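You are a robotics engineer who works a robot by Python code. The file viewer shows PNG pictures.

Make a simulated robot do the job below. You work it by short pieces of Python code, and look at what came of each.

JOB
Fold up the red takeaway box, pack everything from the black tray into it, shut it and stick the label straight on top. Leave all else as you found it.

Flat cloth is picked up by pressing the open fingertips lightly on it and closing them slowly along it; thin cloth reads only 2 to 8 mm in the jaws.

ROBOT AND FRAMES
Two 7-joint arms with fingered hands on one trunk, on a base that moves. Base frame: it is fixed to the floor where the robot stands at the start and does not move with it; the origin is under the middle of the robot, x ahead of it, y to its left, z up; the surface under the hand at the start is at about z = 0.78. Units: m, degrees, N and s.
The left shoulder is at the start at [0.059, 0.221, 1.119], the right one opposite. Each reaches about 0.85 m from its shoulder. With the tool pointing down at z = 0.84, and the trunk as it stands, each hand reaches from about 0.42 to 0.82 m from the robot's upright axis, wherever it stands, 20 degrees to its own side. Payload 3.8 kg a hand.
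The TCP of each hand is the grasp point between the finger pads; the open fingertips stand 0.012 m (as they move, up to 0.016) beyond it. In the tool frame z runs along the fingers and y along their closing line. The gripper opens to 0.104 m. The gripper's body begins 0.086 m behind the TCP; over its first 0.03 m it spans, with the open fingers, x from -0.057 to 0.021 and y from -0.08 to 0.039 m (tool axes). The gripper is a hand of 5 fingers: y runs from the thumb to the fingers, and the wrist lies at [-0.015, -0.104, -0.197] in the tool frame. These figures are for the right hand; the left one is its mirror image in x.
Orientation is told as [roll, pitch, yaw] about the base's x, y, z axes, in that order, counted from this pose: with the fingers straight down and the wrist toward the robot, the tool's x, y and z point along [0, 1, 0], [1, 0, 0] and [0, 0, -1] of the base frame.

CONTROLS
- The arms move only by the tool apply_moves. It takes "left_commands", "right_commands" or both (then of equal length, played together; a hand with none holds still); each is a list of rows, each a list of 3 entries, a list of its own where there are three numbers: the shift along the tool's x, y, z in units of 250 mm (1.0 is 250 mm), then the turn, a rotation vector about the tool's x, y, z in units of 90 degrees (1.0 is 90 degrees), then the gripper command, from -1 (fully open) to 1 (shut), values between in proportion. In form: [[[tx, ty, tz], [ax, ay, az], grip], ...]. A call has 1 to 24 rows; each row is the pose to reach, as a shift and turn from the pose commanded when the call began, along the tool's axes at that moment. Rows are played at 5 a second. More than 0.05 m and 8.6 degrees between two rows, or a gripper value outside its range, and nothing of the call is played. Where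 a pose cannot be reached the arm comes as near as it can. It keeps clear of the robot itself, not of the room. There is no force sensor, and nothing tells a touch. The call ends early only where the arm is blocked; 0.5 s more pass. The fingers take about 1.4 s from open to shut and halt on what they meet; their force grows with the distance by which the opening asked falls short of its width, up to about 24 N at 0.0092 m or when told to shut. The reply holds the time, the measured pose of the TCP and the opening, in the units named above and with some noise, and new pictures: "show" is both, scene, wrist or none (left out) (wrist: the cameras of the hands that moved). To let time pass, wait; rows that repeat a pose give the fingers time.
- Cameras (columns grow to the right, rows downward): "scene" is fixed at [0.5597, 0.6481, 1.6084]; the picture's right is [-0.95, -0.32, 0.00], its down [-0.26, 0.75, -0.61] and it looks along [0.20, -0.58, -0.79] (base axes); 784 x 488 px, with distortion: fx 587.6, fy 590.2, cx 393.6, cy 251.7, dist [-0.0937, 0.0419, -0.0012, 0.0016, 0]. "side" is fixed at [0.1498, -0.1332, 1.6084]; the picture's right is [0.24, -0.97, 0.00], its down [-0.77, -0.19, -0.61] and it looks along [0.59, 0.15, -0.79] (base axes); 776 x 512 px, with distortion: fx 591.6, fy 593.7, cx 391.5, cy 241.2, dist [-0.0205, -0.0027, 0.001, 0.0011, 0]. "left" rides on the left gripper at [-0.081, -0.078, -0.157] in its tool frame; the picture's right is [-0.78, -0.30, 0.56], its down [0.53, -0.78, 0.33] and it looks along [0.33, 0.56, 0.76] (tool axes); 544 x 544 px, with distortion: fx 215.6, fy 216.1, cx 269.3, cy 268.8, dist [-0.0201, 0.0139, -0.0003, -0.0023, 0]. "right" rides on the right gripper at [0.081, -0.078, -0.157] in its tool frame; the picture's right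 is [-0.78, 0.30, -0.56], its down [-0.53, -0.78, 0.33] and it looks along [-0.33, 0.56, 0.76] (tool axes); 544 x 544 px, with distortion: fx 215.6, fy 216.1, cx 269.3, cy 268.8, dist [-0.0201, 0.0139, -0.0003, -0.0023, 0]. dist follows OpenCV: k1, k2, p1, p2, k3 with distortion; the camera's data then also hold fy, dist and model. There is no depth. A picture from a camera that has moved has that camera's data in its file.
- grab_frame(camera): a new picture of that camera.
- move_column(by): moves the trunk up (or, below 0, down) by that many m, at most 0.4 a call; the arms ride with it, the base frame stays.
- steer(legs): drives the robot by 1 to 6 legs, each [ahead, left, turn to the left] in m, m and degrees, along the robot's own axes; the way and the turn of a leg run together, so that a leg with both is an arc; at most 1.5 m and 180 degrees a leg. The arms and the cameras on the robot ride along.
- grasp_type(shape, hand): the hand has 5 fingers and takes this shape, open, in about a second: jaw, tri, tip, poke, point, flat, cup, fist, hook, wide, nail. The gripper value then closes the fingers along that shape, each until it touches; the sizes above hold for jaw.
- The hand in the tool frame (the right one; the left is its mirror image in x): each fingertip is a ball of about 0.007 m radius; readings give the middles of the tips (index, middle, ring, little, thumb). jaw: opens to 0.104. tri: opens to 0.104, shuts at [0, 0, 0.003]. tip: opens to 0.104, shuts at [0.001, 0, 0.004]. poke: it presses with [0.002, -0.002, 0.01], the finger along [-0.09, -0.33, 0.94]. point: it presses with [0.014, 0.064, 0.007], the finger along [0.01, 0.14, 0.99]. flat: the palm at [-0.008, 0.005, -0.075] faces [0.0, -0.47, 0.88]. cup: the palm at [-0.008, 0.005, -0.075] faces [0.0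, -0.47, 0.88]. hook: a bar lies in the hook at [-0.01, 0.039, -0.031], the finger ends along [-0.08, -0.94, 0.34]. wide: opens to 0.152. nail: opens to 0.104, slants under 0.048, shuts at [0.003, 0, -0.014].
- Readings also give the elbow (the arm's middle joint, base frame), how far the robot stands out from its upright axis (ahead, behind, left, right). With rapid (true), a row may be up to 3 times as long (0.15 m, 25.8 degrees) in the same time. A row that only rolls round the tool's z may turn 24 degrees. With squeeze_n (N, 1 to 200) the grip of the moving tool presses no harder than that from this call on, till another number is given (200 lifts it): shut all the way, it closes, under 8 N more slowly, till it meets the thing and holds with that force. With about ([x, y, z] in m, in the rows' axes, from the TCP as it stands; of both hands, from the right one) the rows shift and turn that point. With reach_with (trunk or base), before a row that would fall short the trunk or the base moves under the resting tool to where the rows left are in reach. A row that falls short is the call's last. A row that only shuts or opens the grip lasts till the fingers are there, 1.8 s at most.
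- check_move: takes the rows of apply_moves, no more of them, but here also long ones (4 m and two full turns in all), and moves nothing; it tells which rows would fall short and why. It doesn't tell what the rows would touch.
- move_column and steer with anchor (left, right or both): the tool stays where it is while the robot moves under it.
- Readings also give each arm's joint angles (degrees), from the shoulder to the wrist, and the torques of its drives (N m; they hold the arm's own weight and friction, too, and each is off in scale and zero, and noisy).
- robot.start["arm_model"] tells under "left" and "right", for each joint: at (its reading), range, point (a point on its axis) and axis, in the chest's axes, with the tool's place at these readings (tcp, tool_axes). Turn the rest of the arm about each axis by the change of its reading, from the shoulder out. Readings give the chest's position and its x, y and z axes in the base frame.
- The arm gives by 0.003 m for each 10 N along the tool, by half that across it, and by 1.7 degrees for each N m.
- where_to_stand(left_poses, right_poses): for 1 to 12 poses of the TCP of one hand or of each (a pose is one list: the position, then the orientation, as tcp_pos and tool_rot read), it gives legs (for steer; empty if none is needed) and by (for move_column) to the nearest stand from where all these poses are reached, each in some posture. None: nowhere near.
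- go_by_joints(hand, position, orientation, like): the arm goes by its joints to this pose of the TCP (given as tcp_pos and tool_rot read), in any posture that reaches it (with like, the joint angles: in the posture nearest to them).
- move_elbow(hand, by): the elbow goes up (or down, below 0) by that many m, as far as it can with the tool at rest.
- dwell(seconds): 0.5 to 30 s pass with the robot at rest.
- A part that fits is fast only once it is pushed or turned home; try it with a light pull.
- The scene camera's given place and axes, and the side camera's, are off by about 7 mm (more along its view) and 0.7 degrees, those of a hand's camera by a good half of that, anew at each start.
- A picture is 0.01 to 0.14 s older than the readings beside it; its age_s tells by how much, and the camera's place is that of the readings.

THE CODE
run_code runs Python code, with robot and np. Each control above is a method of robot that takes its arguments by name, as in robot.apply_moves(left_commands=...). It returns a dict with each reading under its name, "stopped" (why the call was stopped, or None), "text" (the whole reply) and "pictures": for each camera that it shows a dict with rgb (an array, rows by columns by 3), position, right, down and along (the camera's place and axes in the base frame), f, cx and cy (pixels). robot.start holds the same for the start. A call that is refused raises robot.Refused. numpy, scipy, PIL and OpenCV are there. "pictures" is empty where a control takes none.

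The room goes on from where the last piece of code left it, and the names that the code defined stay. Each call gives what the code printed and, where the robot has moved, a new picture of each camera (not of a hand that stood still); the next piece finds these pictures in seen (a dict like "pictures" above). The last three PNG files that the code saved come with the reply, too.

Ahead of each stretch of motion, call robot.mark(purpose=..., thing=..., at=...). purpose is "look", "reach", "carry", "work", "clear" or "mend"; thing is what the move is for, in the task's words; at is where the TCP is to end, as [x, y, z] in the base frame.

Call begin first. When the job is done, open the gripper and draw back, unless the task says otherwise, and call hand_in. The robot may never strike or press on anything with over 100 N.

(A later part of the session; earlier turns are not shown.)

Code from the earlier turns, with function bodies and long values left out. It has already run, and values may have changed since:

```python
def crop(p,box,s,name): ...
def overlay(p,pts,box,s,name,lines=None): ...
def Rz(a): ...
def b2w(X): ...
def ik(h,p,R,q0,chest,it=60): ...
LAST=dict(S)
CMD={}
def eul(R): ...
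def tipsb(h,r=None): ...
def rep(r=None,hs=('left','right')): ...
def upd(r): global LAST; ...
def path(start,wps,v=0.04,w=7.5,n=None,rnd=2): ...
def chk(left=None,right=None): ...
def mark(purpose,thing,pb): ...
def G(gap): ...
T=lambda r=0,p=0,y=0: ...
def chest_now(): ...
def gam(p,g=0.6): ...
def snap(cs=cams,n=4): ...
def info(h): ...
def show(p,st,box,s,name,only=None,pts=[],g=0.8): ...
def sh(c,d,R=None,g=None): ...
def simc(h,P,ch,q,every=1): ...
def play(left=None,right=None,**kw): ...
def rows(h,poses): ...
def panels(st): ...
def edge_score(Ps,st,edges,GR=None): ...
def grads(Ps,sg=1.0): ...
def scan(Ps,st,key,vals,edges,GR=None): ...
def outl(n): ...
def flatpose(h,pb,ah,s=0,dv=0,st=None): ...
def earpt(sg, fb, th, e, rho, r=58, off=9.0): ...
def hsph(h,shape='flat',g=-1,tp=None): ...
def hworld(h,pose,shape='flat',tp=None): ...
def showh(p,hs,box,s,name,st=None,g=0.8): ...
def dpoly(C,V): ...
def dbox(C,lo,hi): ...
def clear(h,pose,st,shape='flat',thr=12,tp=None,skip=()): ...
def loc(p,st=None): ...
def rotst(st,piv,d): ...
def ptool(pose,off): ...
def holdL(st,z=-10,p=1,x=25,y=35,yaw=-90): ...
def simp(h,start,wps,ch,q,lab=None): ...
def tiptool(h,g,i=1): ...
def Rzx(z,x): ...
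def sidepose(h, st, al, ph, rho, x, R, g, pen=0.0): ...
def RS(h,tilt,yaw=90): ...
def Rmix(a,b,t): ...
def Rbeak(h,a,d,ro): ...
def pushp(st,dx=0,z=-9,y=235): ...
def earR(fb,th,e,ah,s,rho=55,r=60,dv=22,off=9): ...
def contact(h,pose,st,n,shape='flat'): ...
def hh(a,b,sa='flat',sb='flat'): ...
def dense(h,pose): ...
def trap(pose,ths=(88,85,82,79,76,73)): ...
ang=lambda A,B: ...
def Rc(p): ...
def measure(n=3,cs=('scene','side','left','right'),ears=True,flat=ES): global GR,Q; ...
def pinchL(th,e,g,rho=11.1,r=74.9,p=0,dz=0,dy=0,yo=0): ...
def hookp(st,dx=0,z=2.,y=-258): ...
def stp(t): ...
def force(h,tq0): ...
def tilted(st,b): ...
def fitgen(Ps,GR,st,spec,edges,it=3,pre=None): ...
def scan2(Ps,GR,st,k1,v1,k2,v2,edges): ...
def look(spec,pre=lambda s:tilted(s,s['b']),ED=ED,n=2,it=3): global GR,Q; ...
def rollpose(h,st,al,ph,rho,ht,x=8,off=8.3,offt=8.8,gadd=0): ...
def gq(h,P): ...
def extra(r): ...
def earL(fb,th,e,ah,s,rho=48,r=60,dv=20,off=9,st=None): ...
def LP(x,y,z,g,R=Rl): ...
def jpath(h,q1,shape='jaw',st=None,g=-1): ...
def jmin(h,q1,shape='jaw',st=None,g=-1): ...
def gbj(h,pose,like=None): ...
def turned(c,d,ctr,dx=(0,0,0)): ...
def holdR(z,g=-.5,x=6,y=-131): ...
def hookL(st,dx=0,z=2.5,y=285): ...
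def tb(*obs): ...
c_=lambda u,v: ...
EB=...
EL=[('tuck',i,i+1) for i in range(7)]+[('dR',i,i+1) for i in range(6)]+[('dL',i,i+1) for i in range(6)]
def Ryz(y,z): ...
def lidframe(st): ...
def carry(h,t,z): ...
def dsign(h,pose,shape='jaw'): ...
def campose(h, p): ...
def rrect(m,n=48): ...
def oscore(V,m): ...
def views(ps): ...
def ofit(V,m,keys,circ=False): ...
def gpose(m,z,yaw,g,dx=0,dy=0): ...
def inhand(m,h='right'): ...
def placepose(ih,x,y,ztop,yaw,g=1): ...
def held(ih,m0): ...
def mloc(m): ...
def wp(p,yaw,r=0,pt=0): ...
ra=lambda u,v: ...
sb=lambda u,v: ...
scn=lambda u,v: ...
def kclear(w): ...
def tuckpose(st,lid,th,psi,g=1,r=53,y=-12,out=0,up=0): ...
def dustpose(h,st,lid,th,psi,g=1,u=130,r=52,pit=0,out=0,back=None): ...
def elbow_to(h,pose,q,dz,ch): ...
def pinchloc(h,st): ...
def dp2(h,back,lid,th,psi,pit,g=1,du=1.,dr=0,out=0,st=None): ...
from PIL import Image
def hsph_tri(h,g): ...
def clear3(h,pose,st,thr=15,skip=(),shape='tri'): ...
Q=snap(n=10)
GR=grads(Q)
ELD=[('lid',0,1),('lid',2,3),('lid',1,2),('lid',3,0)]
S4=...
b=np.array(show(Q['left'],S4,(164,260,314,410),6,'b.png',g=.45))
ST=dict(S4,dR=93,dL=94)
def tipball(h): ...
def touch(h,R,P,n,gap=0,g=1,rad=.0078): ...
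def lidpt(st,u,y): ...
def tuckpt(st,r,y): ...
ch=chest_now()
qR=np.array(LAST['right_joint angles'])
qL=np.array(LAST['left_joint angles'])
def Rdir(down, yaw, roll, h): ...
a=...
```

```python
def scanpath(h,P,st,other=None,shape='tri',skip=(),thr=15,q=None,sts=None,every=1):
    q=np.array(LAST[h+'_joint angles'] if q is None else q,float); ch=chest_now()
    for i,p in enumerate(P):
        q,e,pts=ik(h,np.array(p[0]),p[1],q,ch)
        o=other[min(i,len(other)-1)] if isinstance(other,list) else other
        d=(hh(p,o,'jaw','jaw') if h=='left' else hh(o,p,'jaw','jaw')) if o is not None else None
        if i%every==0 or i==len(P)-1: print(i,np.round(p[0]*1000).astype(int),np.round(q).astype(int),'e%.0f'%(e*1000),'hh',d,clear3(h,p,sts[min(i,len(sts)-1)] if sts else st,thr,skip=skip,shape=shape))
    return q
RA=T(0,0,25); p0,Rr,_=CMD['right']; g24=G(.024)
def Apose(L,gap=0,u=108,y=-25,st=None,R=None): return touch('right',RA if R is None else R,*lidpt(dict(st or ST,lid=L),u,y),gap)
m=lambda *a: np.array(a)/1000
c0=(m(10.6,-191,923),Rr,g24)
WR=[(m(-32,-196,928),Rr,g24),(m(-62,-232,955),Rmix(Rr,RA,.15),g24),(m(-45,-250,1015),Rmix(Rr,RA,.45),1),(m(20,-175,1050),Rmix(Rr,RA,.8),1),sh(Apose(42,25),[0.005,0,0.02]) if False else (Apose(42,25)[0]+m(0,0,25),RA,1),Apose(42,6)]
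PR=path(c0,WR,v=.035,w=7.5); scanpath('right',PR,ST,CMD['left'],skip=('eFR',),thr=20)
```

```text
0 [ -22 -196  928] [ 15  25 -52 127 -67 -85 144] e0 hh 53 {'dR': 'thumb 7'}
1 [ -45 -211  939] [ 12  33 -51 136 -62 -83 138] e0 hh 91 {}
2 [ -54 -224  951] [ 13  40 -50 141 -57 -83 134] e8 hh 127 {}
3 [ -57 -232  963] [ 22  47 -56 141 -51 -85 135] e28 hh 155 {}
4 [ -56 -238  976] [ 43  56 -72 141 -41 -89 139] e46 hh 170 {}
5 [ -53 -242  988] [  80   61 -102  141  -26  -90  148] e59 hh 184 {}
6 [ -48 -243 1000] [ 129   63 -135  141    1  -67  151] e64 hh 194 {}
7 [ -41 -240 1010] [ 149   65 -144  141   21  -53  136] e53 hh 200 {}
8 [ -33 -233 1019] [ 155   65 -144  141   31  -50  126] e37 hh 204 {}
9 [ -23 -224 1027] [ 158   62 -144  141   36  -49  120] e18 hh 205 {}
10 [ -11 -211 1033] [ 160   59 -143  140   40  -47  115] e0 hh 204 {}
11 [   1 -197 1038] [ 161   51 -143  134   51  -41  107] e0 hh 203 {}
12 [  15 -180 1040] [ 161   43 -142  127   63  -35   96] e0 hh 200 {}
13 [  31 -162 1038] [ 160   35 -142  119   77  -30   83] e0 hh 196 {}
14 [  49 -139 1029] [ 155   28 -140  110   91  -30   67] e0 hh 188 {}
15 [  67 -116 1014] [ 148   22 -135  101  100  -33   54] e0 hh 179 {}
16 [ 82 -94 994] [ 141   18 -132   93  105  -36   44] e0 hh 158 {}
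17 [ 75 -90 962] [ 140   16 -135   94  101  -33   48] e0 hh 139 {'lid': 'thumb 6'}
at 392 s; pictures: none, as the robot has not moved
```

```python
WR=[(m(-30,-196,928),Rr,g24),(m(-32,-236,945),Rr,g24),(m(-5,-250,1015),Rmix(Rr,RA,.08),1),(m(55,-215,1060),Rmix(Rr,RA,.42),1),(m(90,-140,1040),Rmix(Rr,RA,.82),1),(Apose(42,25)[0]+m(0,0,10),RA,1),Apose(42,6)]
PR=path(c0,WR,v=.035,w=7.8); qq=scanpath('right',PR,ST,CMD['left'],skip=('eFR',),thr=25)
chk(right=PR)
```

```text
0 [ -23 -198  928] [ 15  25 -52 127 -67 -85 144] e0 hh 53 {'dR': 'thumb 6'}
1 [ -30 -226  943] [ 12  31 -49 133 -64 -84 143] e0 hh 85 {'dR': 'thumb 19'}
2 [ -21 -242  973] [ 14  34 -44 138 -56 -83 137] e0 hh 114 {}
3 [  -7 -245 1004] [ 19  36 -39 141 -45 -82 127] e1 hh 143 {}
4 [   7 -241 1022] [ 25  38 -37 141 -33 -81 119] e5 hh 162 {}
5 [  20 -236 1034] [ 30  41 -34 141 -21 -79 112] e2 hh 175 {}
6 [  32 -229 1043] [ 35  42 -33 140 -10 -78 104] e0 hh 189 {}
7 [  42 -220 1048] [ 41  43 -32 137   0 -77  96] e0 hh 200 {}
8 [  52 -210 1052] [ 46  43 -33 134   9 -77  88] e0 hh 207 {}
9 [  60 -200 1053] [ 52  42 -35 130  17 -77  81] e0 hh 211 {}
10 [  67 -188 1053] [ 57  41 -36 126  24 -77  73] e0 hh 212 {}
11 [  73 -176 1050] [ 62  39 -39 121  31 -78  65] e0 hh 211 {}
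12 [  79 -163 1045] [ 67  36 -41 116  36 -79  58] e0 hh 210 {}
13 [  84 -149 1039] [ 71  33 -44 110  40 -81  51] e0 hh 207 {}
14 [  88 -134 1030] [ 75  30 -47 104  44 -83  44] e0 hh 202 {}
15 [  89 -117 1015] [ 77  26 -50  99  47 -84  38] e0 hh 190 {}
16 [ 88 -98 992] [ 79  22 -53  93  48 -85  33] e0 hh 163 {}
17 [ 75 -90 962] [ 77  22 -55  94  48 -85  32] e0 hh 139 {'lid': 'thumb 6', 'tuck': 'thumb 24'}
every row is in reach
right fingertips at the last pose, as now bent (base frame): [[0.66, -0.217, 0.958], [0.658, -0.237, 0.96], [0.654, -0.253, 1.027], [0.654, -0.265, 1.033], [0.646, -0.228, 0.959]]
at 392 s; pictures: scene, side
```

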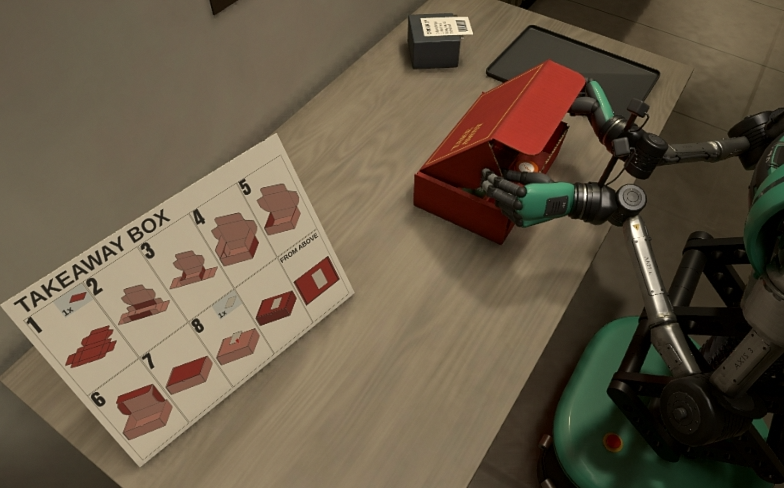

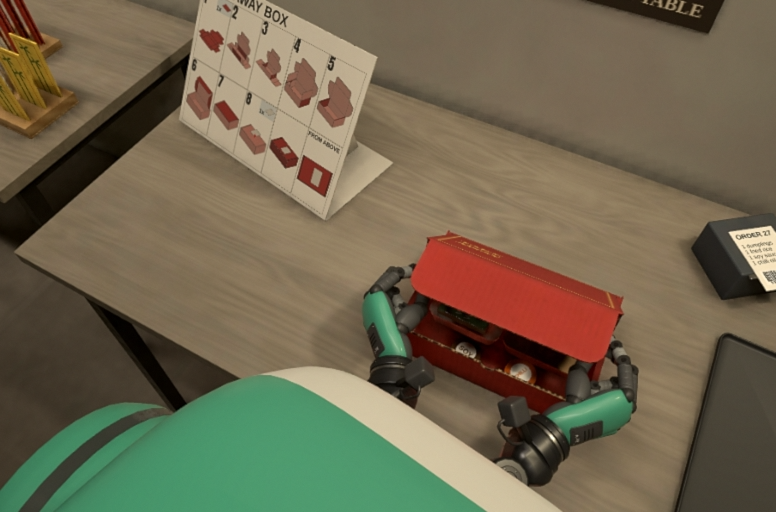

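```python
g24=G(.026); c0=(m(10,-189,922.5),Rr,g24)
mark('clear','right dust flap of the red takeaway box',c0[0])
play(right=[c0,c0]); info('right')
Q2=snap(n=6)
a=np.array(crop(gam(Q['right'],0.45),(215,225,365,375),6,'a.png')); b=np.array(crop(gam(Q2['right'],0.45),(215,225,365,375),6,'a.png'))
Image.fromarray(np.hstack([a,b])).save('a.png')
a=np.array(crop(gam(Q['side'],0.6),(540,280,660,420),6,'b.png')); b=np.array(crop(gam(Q2['side'],0.6),(540,280,660,420),6,'b.png'))
Image.fromarray(np.hstack([a,b])).save('b.png')
```

```text
left p [  1.9  56.8 922. ] rpy [-79.6 -13.   77.3] err [-1.8  3.3  6.4] [-0.1 -0.7  0.7] gap 0.0015 tri q [6, 22, -38, 126, -69, -73, 144]
right p [  10.1 -189.4  924.4] rpy [ 78.9 -13.  -75.5] err [ 0.1 -0.4  1.9] [-0.  -0.   0.1] gap 0.0116 tri q [19, 22, -51, 121, -65, -82, 145]
right tips_tool [[9.2, 16.0, 4.2], [-10.3, 9.2, 2.0], [-24.3, -5.1, -64.9], [-36.9, -6.1, -70.2], [0.7, -12.3, 2.3]] 
   tips [[19.3, -201.2, 936.0], [13.0, -200.4, 916.2], [-56.6, -204.2, 912.2], [-63.6, -207.6, 900.9], [9.4, -177.1, 921.9]] 
   tq [7.7, -1.6, 2.51, 6.45, -1.11, 0.87, -0.08]
at 394 s; pictures: scene, right, side, a.png, b.png
```

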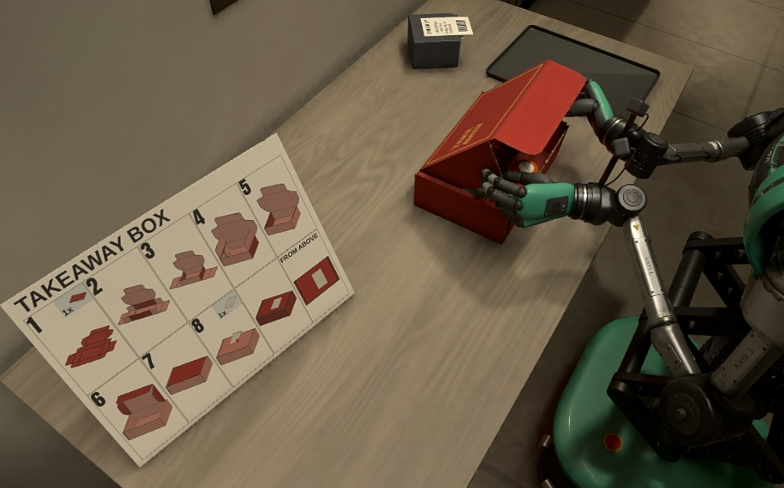

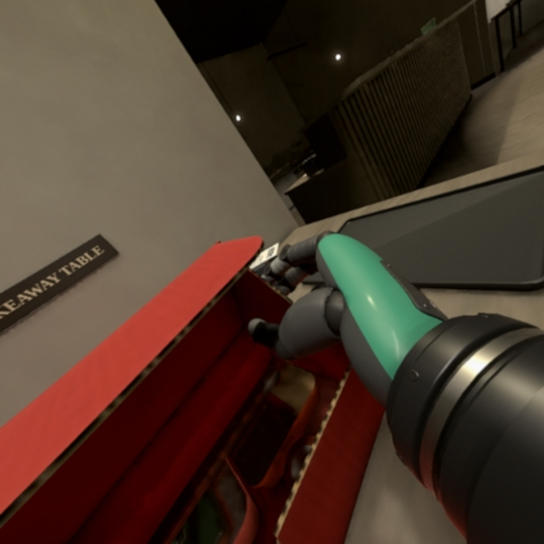

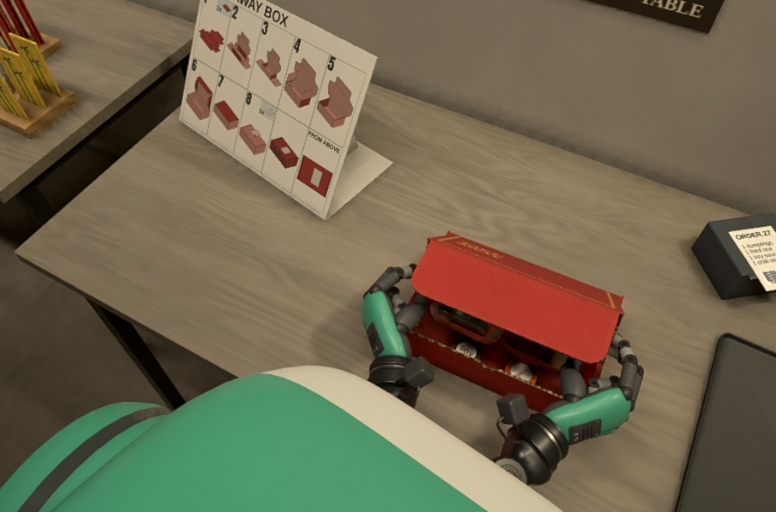

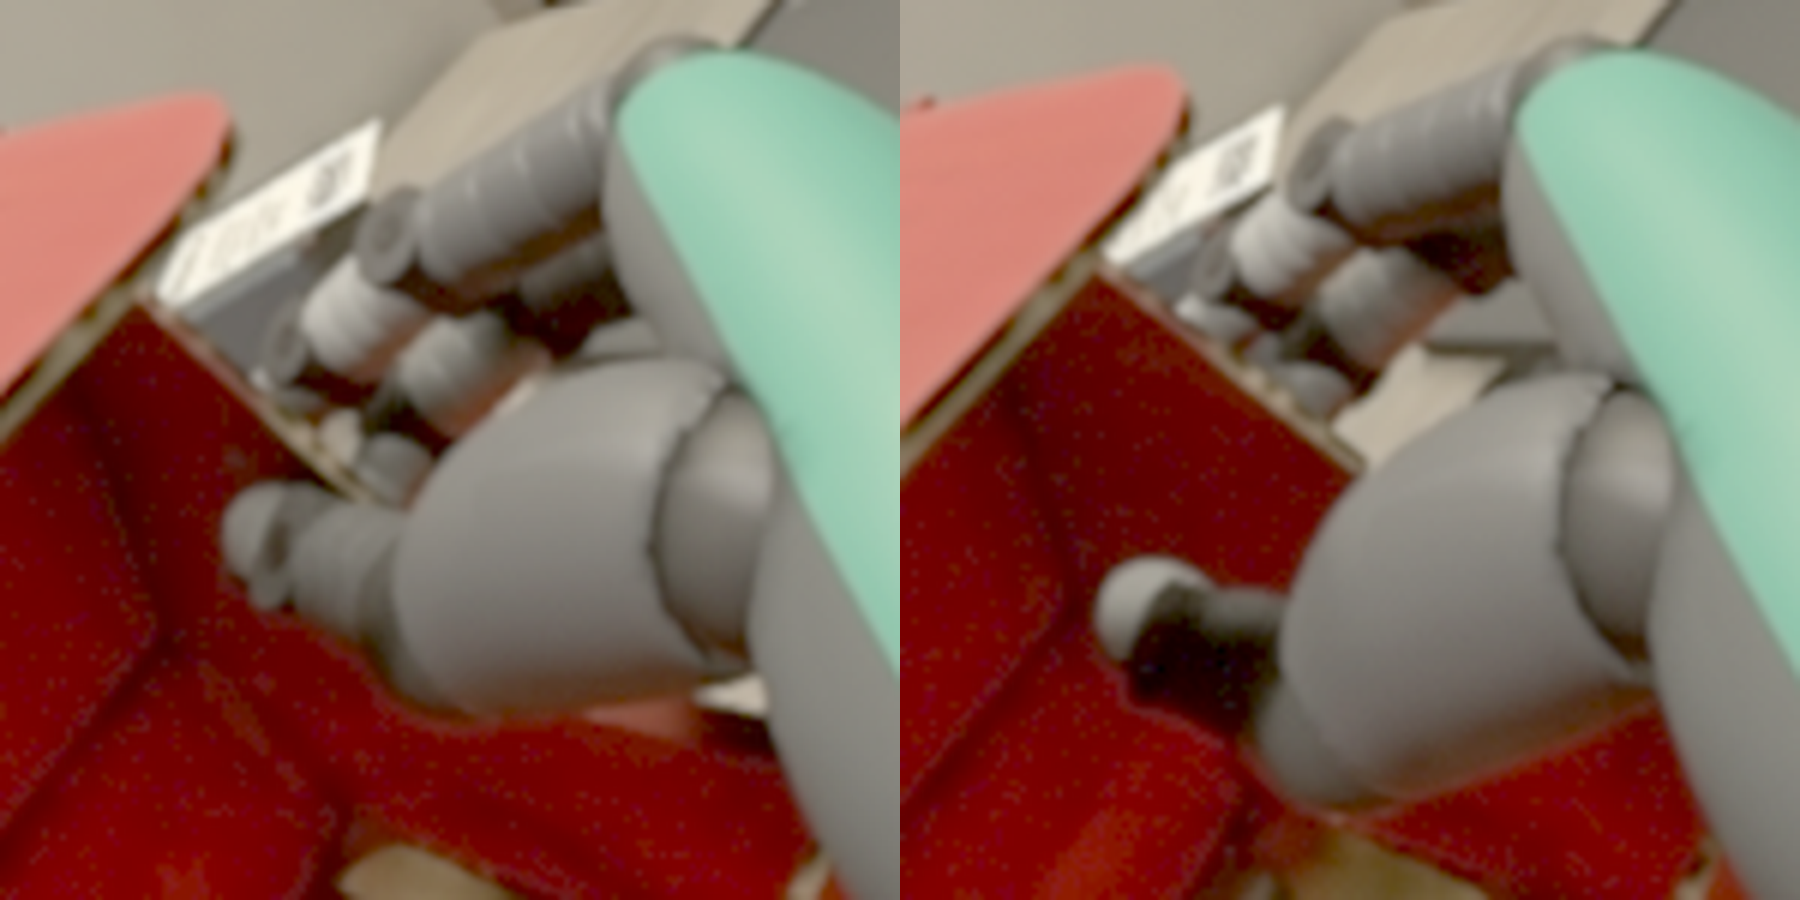

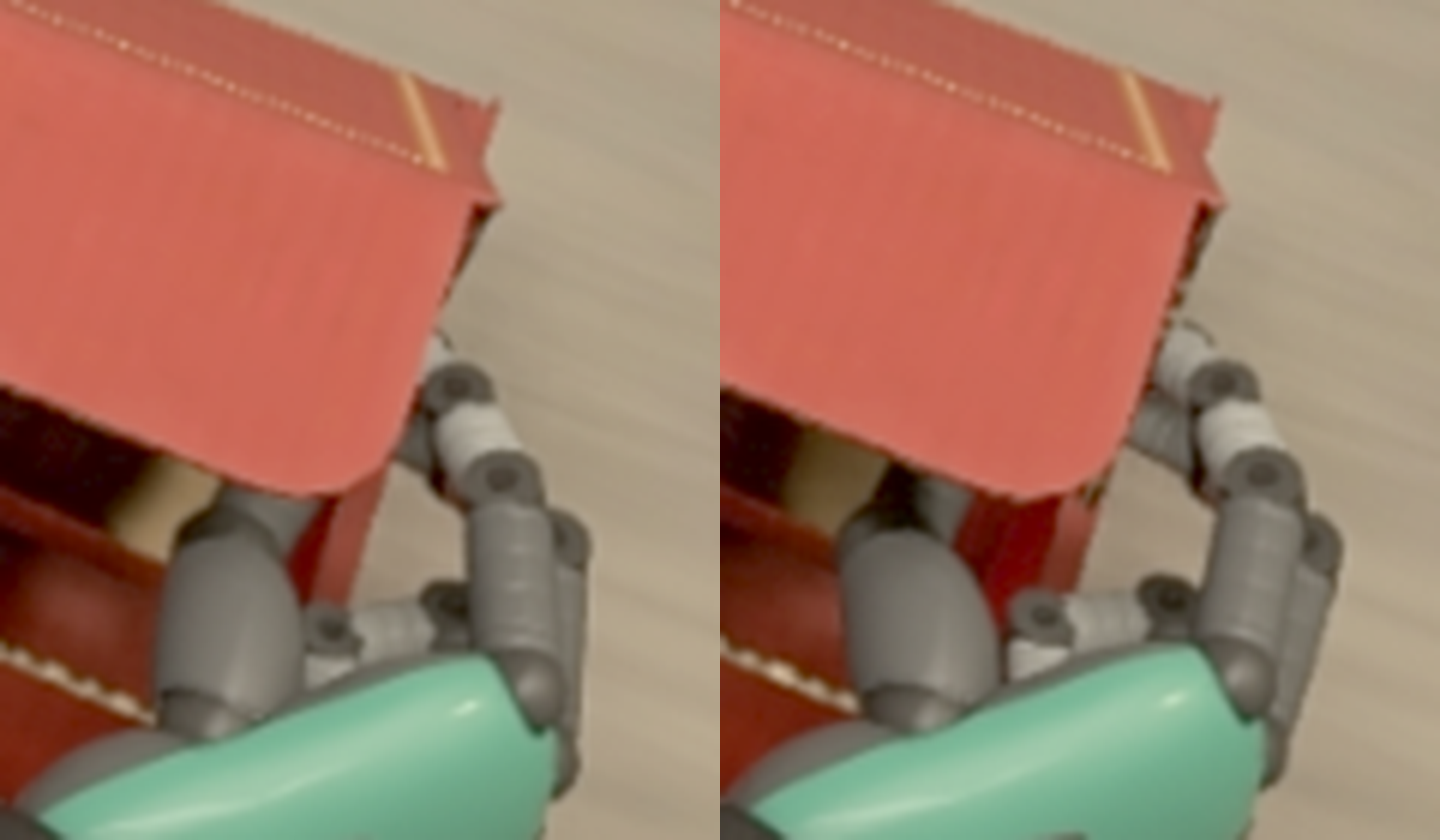

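```python
Q2=snap(n=10); GR2=grads(Q2)
S5=fitgen(Q2,GR2,dict(ST),[('x',2),('y',2),('yaw',1),('lid',2),('tuck',3)],EB+EL[:7]+ELD,2)
for QQ,GG,nm in ((Q,GR,'before'),(Q2,GR2,'after')):
  for c in ('right','side','left'):
    vs=np.arange(74,104,1.); sc=[edge_score({c:QQ[c]},dict(S5,dR=v),[('dR',5,6)],GG) for v in vs]; print(nm,c,vs[np.argmax(sc)],np.round(sc).astype(int).tolist())
def fl(th): 
    p=panels(dict(S5,dR=th))['dR']; return b2w(p)
ims=[]
for QQ in (Q,Q2):
    ims.append(np.array(overlay(gam(QQ['side'],.6),[],(575,295,635,385),12,'b.png',lines=[fl(t)[4:] for t in (93,87,81)])))
Image.fromarray(np.hstack(ims)).save('b.png')
ims=[]
for QQ in (Q,Q2):
    ims.append(np.array(overlay(gam(QQ['right'],.45),[],(225,255,315,345),10,'a.png',lines=[fl(t)[4:] for t in (93,87,81)])))
Image.fromarray(np.hstack(ims)).save('a.png')
crop(gam(Q2['left'],0.5),(270,250,544,544),5,'c.png')
```

```text
{'x': 45.4, 'y': -67.0, 'yaw': 1.3, 'lid': 42.7, 'tuck': 51.8}
before right 98.0 [326, 329, 350, 350, 342, 366, 391, 397, 376, 333, 295, 286, 295, 323, 316, 310, 327, 358, 359, 388, 411, 375, 369, 436, 450, 385, 344, 287, 236, 222]
before side 91.0 [334, 336, 339, 357, 358, 337, 355, 341, 353, 357, 340, 341, 409, 507, 583, 613, 623, 626, 597, 548, 496, 452, 418, 391, 368, 353, 341, 326, 312, 295]
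before left 74.0 [0, 0, 0, 0, 0, 0, 0, 0, 0, 0, 0, 0, 0, 0, 0, 0, 0, 0, 0, 0, 0, 0, 0, 0, 0, 0, 0, 0, 0, 0]
after right 86.0 [388, 355, 283, 280, 350, 406, 449, 454, 406, 373, 380, 459, 502, 473, 426, 493, 469, 369, 258, 179, 143, 124, 105, 98, 94, 98, 110, 122, 125, 137]
after side 88.0 [401, 383, 389, 376, 353, 322, 298, 325, 367, 412, 464, 538, 615, 674, 689, 675, 674, 630, 575, 512, 454, 414, 380, 356, 335, 322, 312, 302, 286, 271]
after left 74.0 [0, 0, 0, 0, 0, 0, 0, 0, 0, 0, 0, 0, 0, 0, 0, 0, 0, 0, 0, 0, 0, 0, 0, 0, 0, 0, 0, 0, 0, 0]
at 394 s; pictures: b.png, a.png, c.png
```

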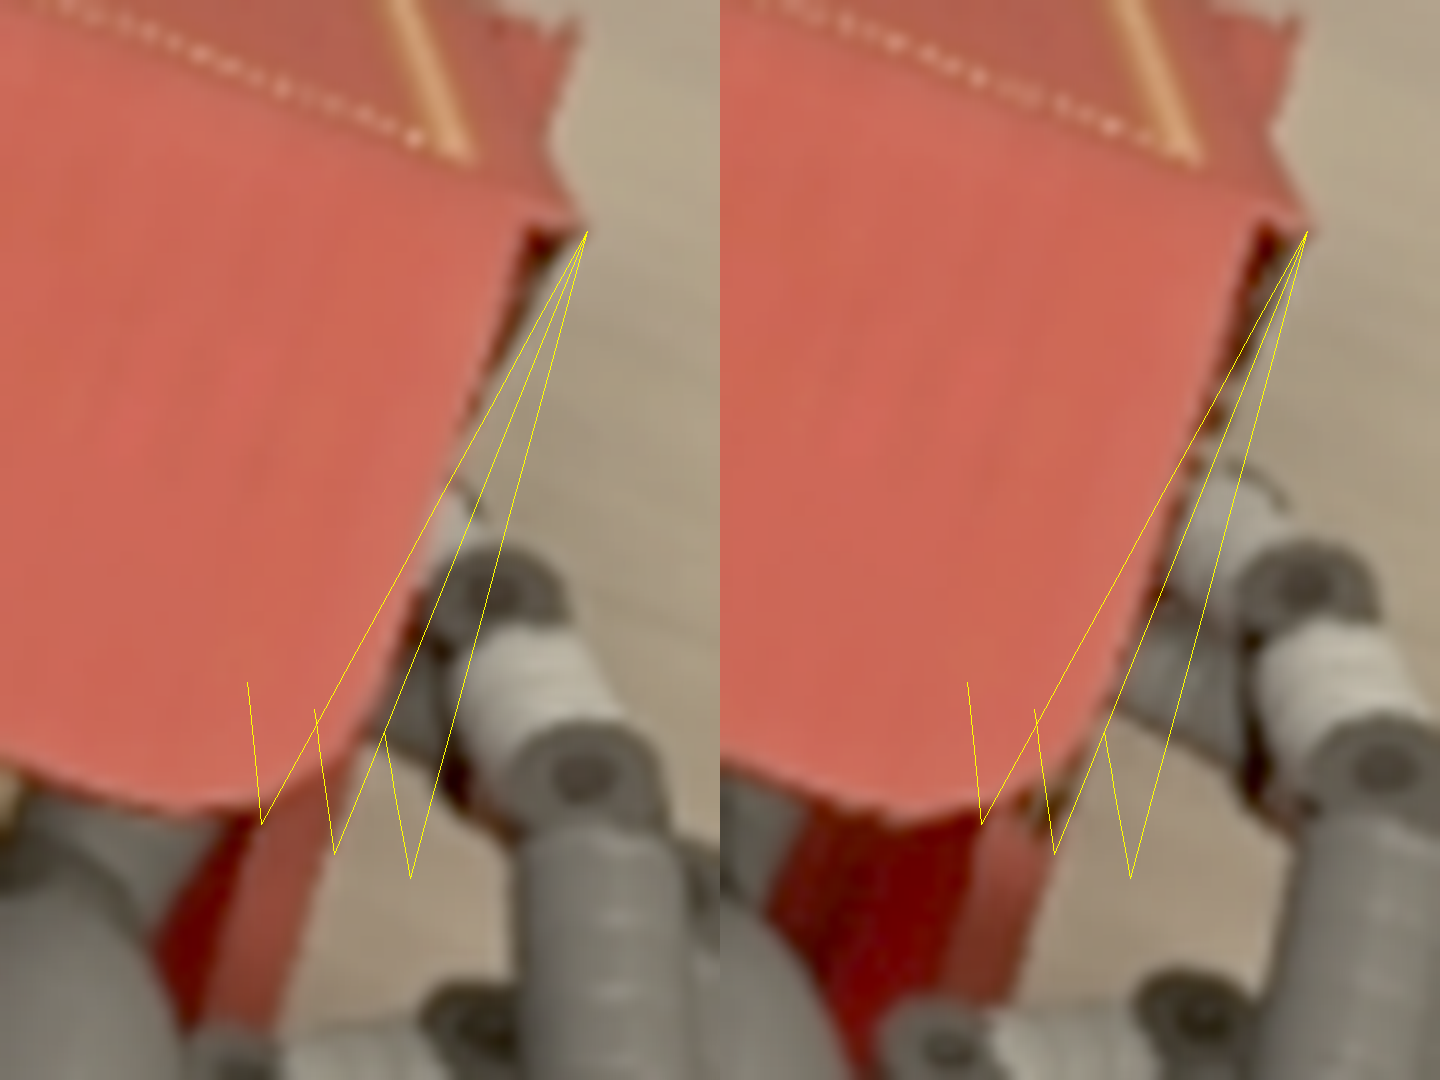

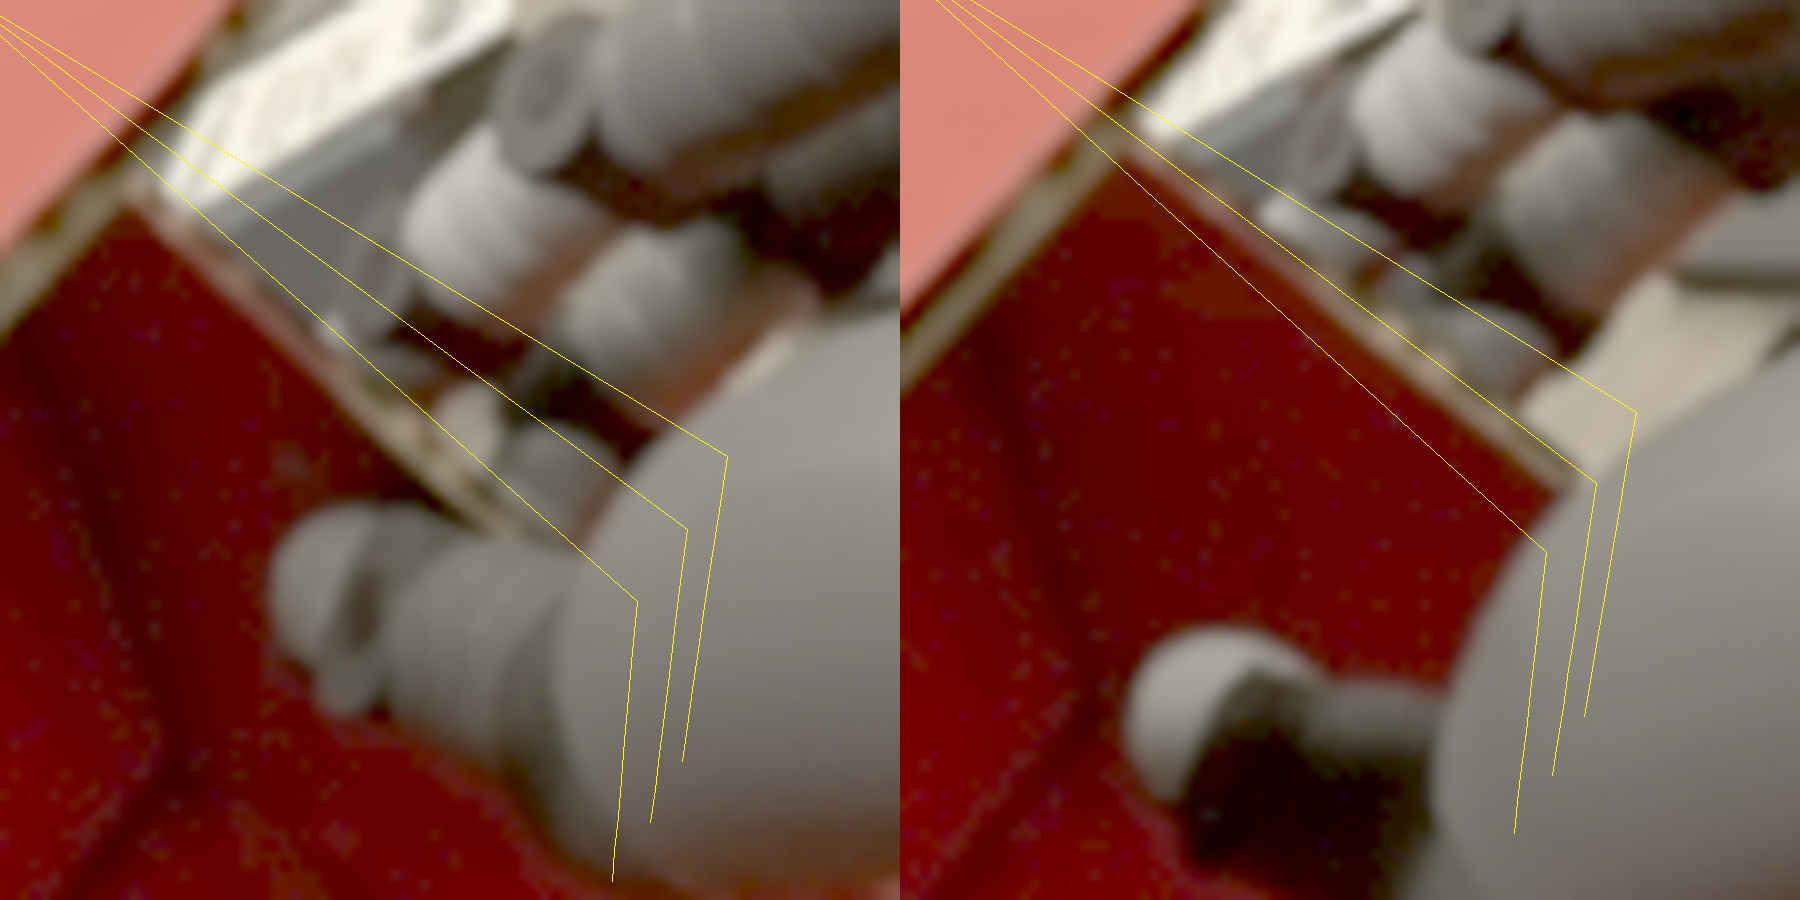

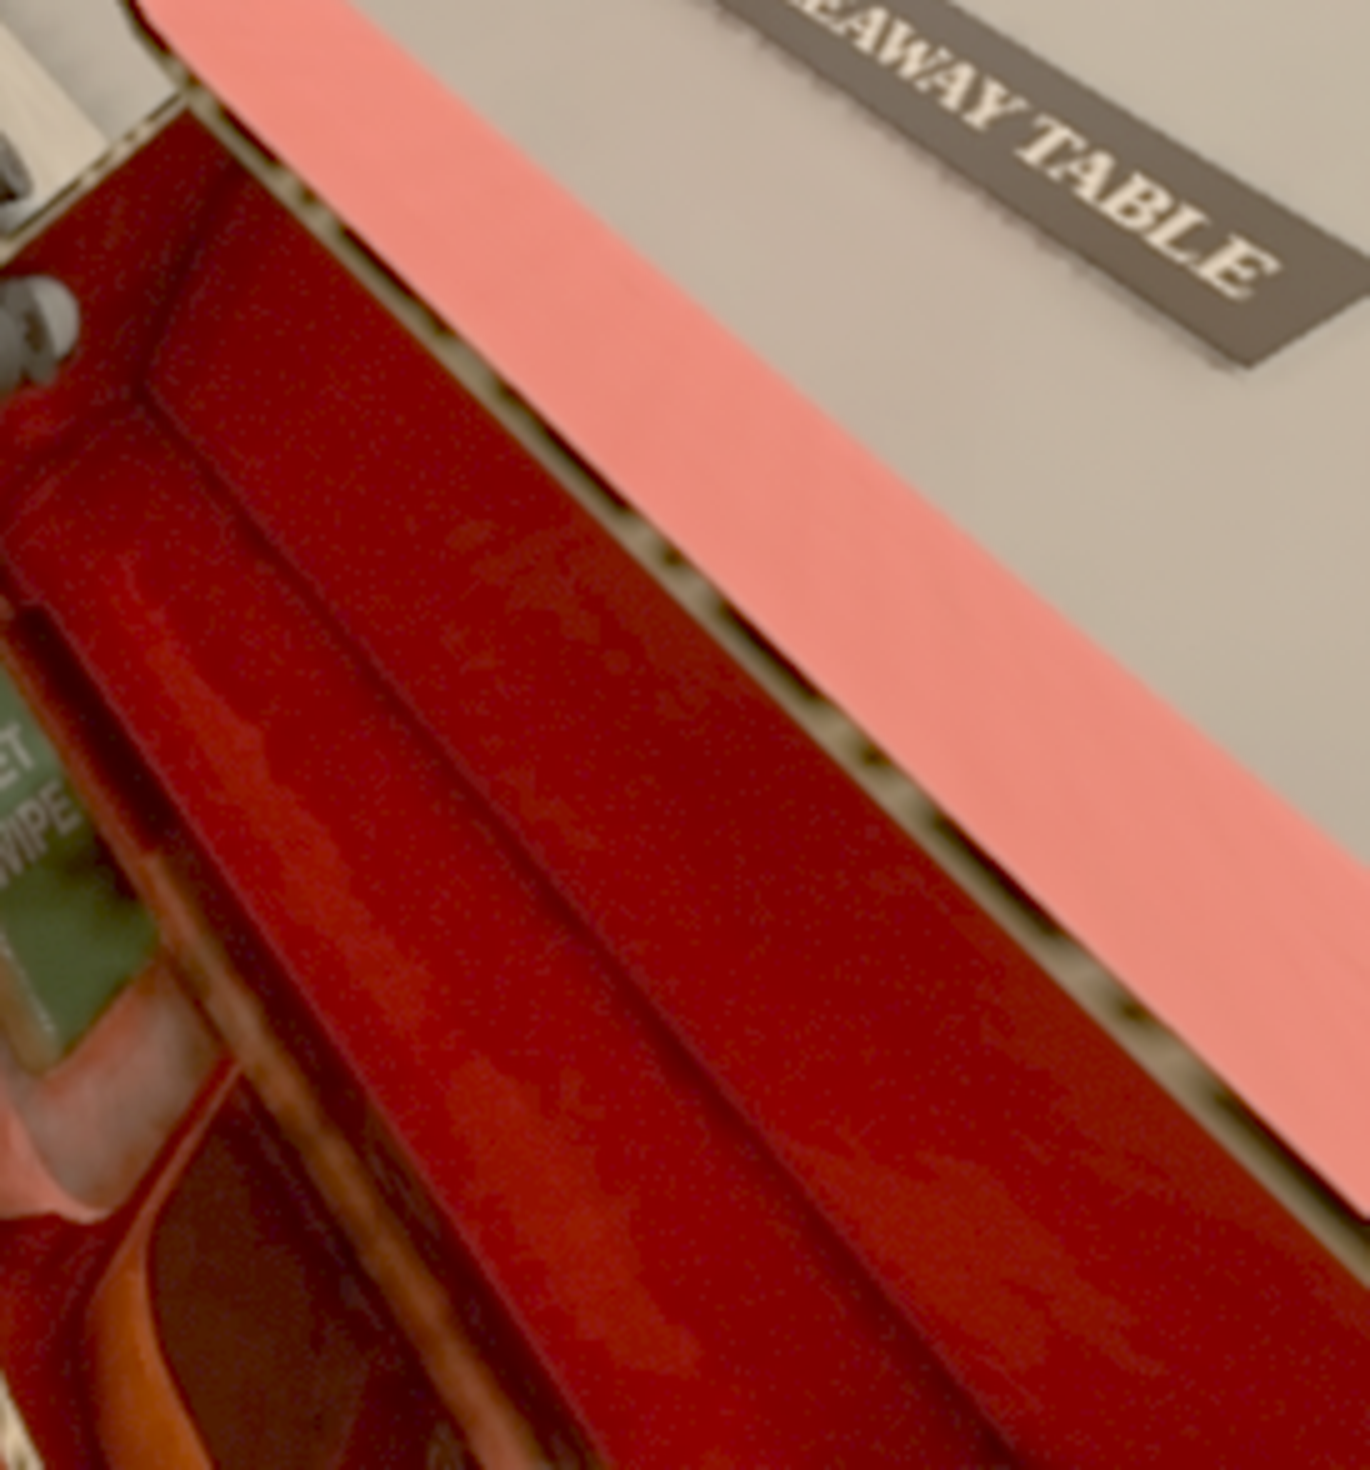

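```python
r=robot.grab_frame(camera='right'); print(r.keys()); print(r['text'][:1500])
```

```text
dict_keys(['stopped', 'text', 'taken', 'pictures'])
taken
at 394 s; pictures: none, as the robot has not moved
```

```python
upd(robot.dwell(seconds=0.5)); rep(); info('right')
pn=panels(dict(S5,dR=87)); print(np.round(dpoly(tipsb('right'),pn['dR'])*1000-8.25,1))
```

```text
left p [  0.   55.  919.8] rpy [-79.5 -13.   77.1] err [-3.7  1.4  4.2] [-0.1 -0.6  0.6] gap 0.0022 tri q [6, 22, -38, 126, -69, -73, 144]
right p [  10.4 -189.3  924.5] rpy [ 78.8 -13.  -75.3] err [ 0.4 -0.3  2. ] [-0.1  0.1  0.2] gap 0.0279 tri q [19, 22, -51, 121, -65, -82, 145]
right tips_tool [[8.5, 23.2, 3.6], [-7.9, 20.8, 4.2], [-25.1, -7.6, -56.1], [-35.6, -7.8, -61.9], [-0.4, -21.6, 3.0]] 
   tips [[20.7, -208.2, 937.2], [18.6, -210.1, 920.8], [-48.6, -200.3, 909.4], [-55.6, -204.1, 900.4], [7.9, -168.4, 918.7]] 
   tq [6.31, -1.39, 2.44, 6.39, -0.94, 0.67, -0.07]
[ 3.4  4.6 27.4 37.6 21.2]
at 394 s; pictures: scene, side
```

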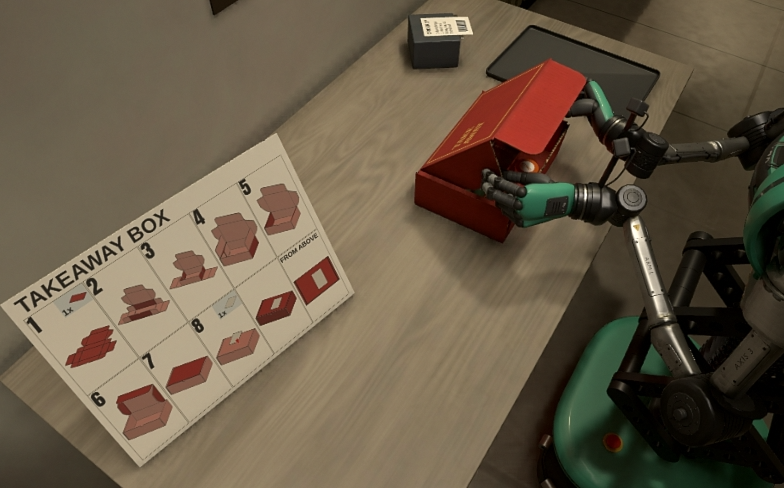

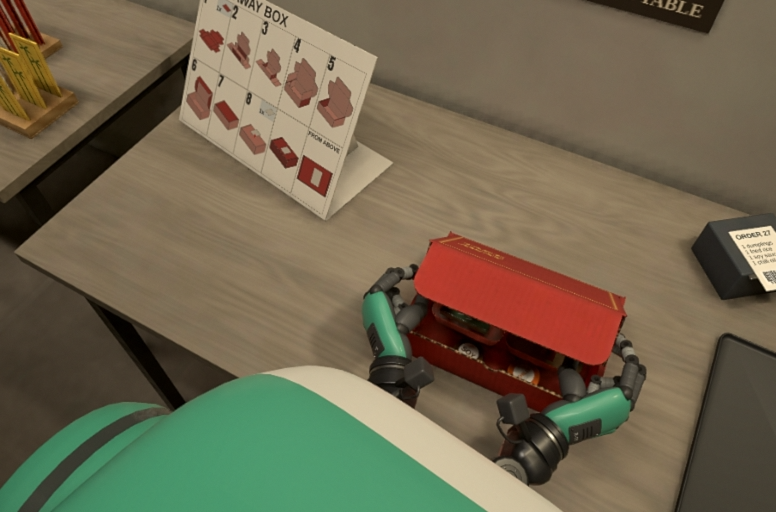

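```python
Q3=snap(n=8); GR3=grads(Q3)
S6=fitgen(Q3,GR3,dict(S5),[('y',5),('x',3),('yaw',1.5),('lid',2),('tuck',3)],EB+EL[:7]+ELD,3)
for c in ('right','side'):
    vs=np.arange(74,104,1.); sc=[edge_score({c:Q3[c]},dict(S6,dR=v),[('dR',5,6)],GR3) for v in vs]; print(c,vs[np.argmax(sc)],np.round(sc).astype(int).tolist())
def fl(th,s): return b2w(panels(dict(s,dR=th))['dR'])
ims=[np.array(overlay(gam(QQ['side'],.6),[],(575,295,645,385),12,'b.png',lines=[])) for QQ in (Q2,Q3)]
Image.fromarray(np.hstack(ims)).save('b.png')
ims=[np.array(overlay(gam(QQ['right'],.45),[],(225,245,325,345),9,'a.png',lines=[fl(t,s)[4:] for t in (87,81)])) for QQ,s in ((Q2,S5),(Q3,S6))]
Image.fromarray(np.hstack(ims)).save('a.png')
print(pinchloc('left',S6))
```

```text
{'y': -69.5, 'x': 45.6, 'yaw': 1.2, 'lid': 43.0, 'tuck': 51.5}
right 87.0 [395, 376, 348, 322, 295, 291, 311, 337, 371, 360, 340, 348, 451, 498, 442, 421, 478, 453, 359, 258, 186, 153, 130, 119, 113, 98, 104, 111, 123, 125]
side 87.0 [398, 373, 366, 366, 371, 355, 369, 403, 445, 486, 539, 610, 659, 659, 629, 614, 570, 507, 442, 391, 358, 336, 320, 304, 290, 277, 266, 251, 243, 235]
{'u': np.float64(128.8250416163684), 'r': np.float64(58.569760707711794), 'th': np.float64(91.30921045223086), 'off': array([0.001875, 0.000225, 0.00235 ])}
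at 394 s; pictures: b.png, a.png
```

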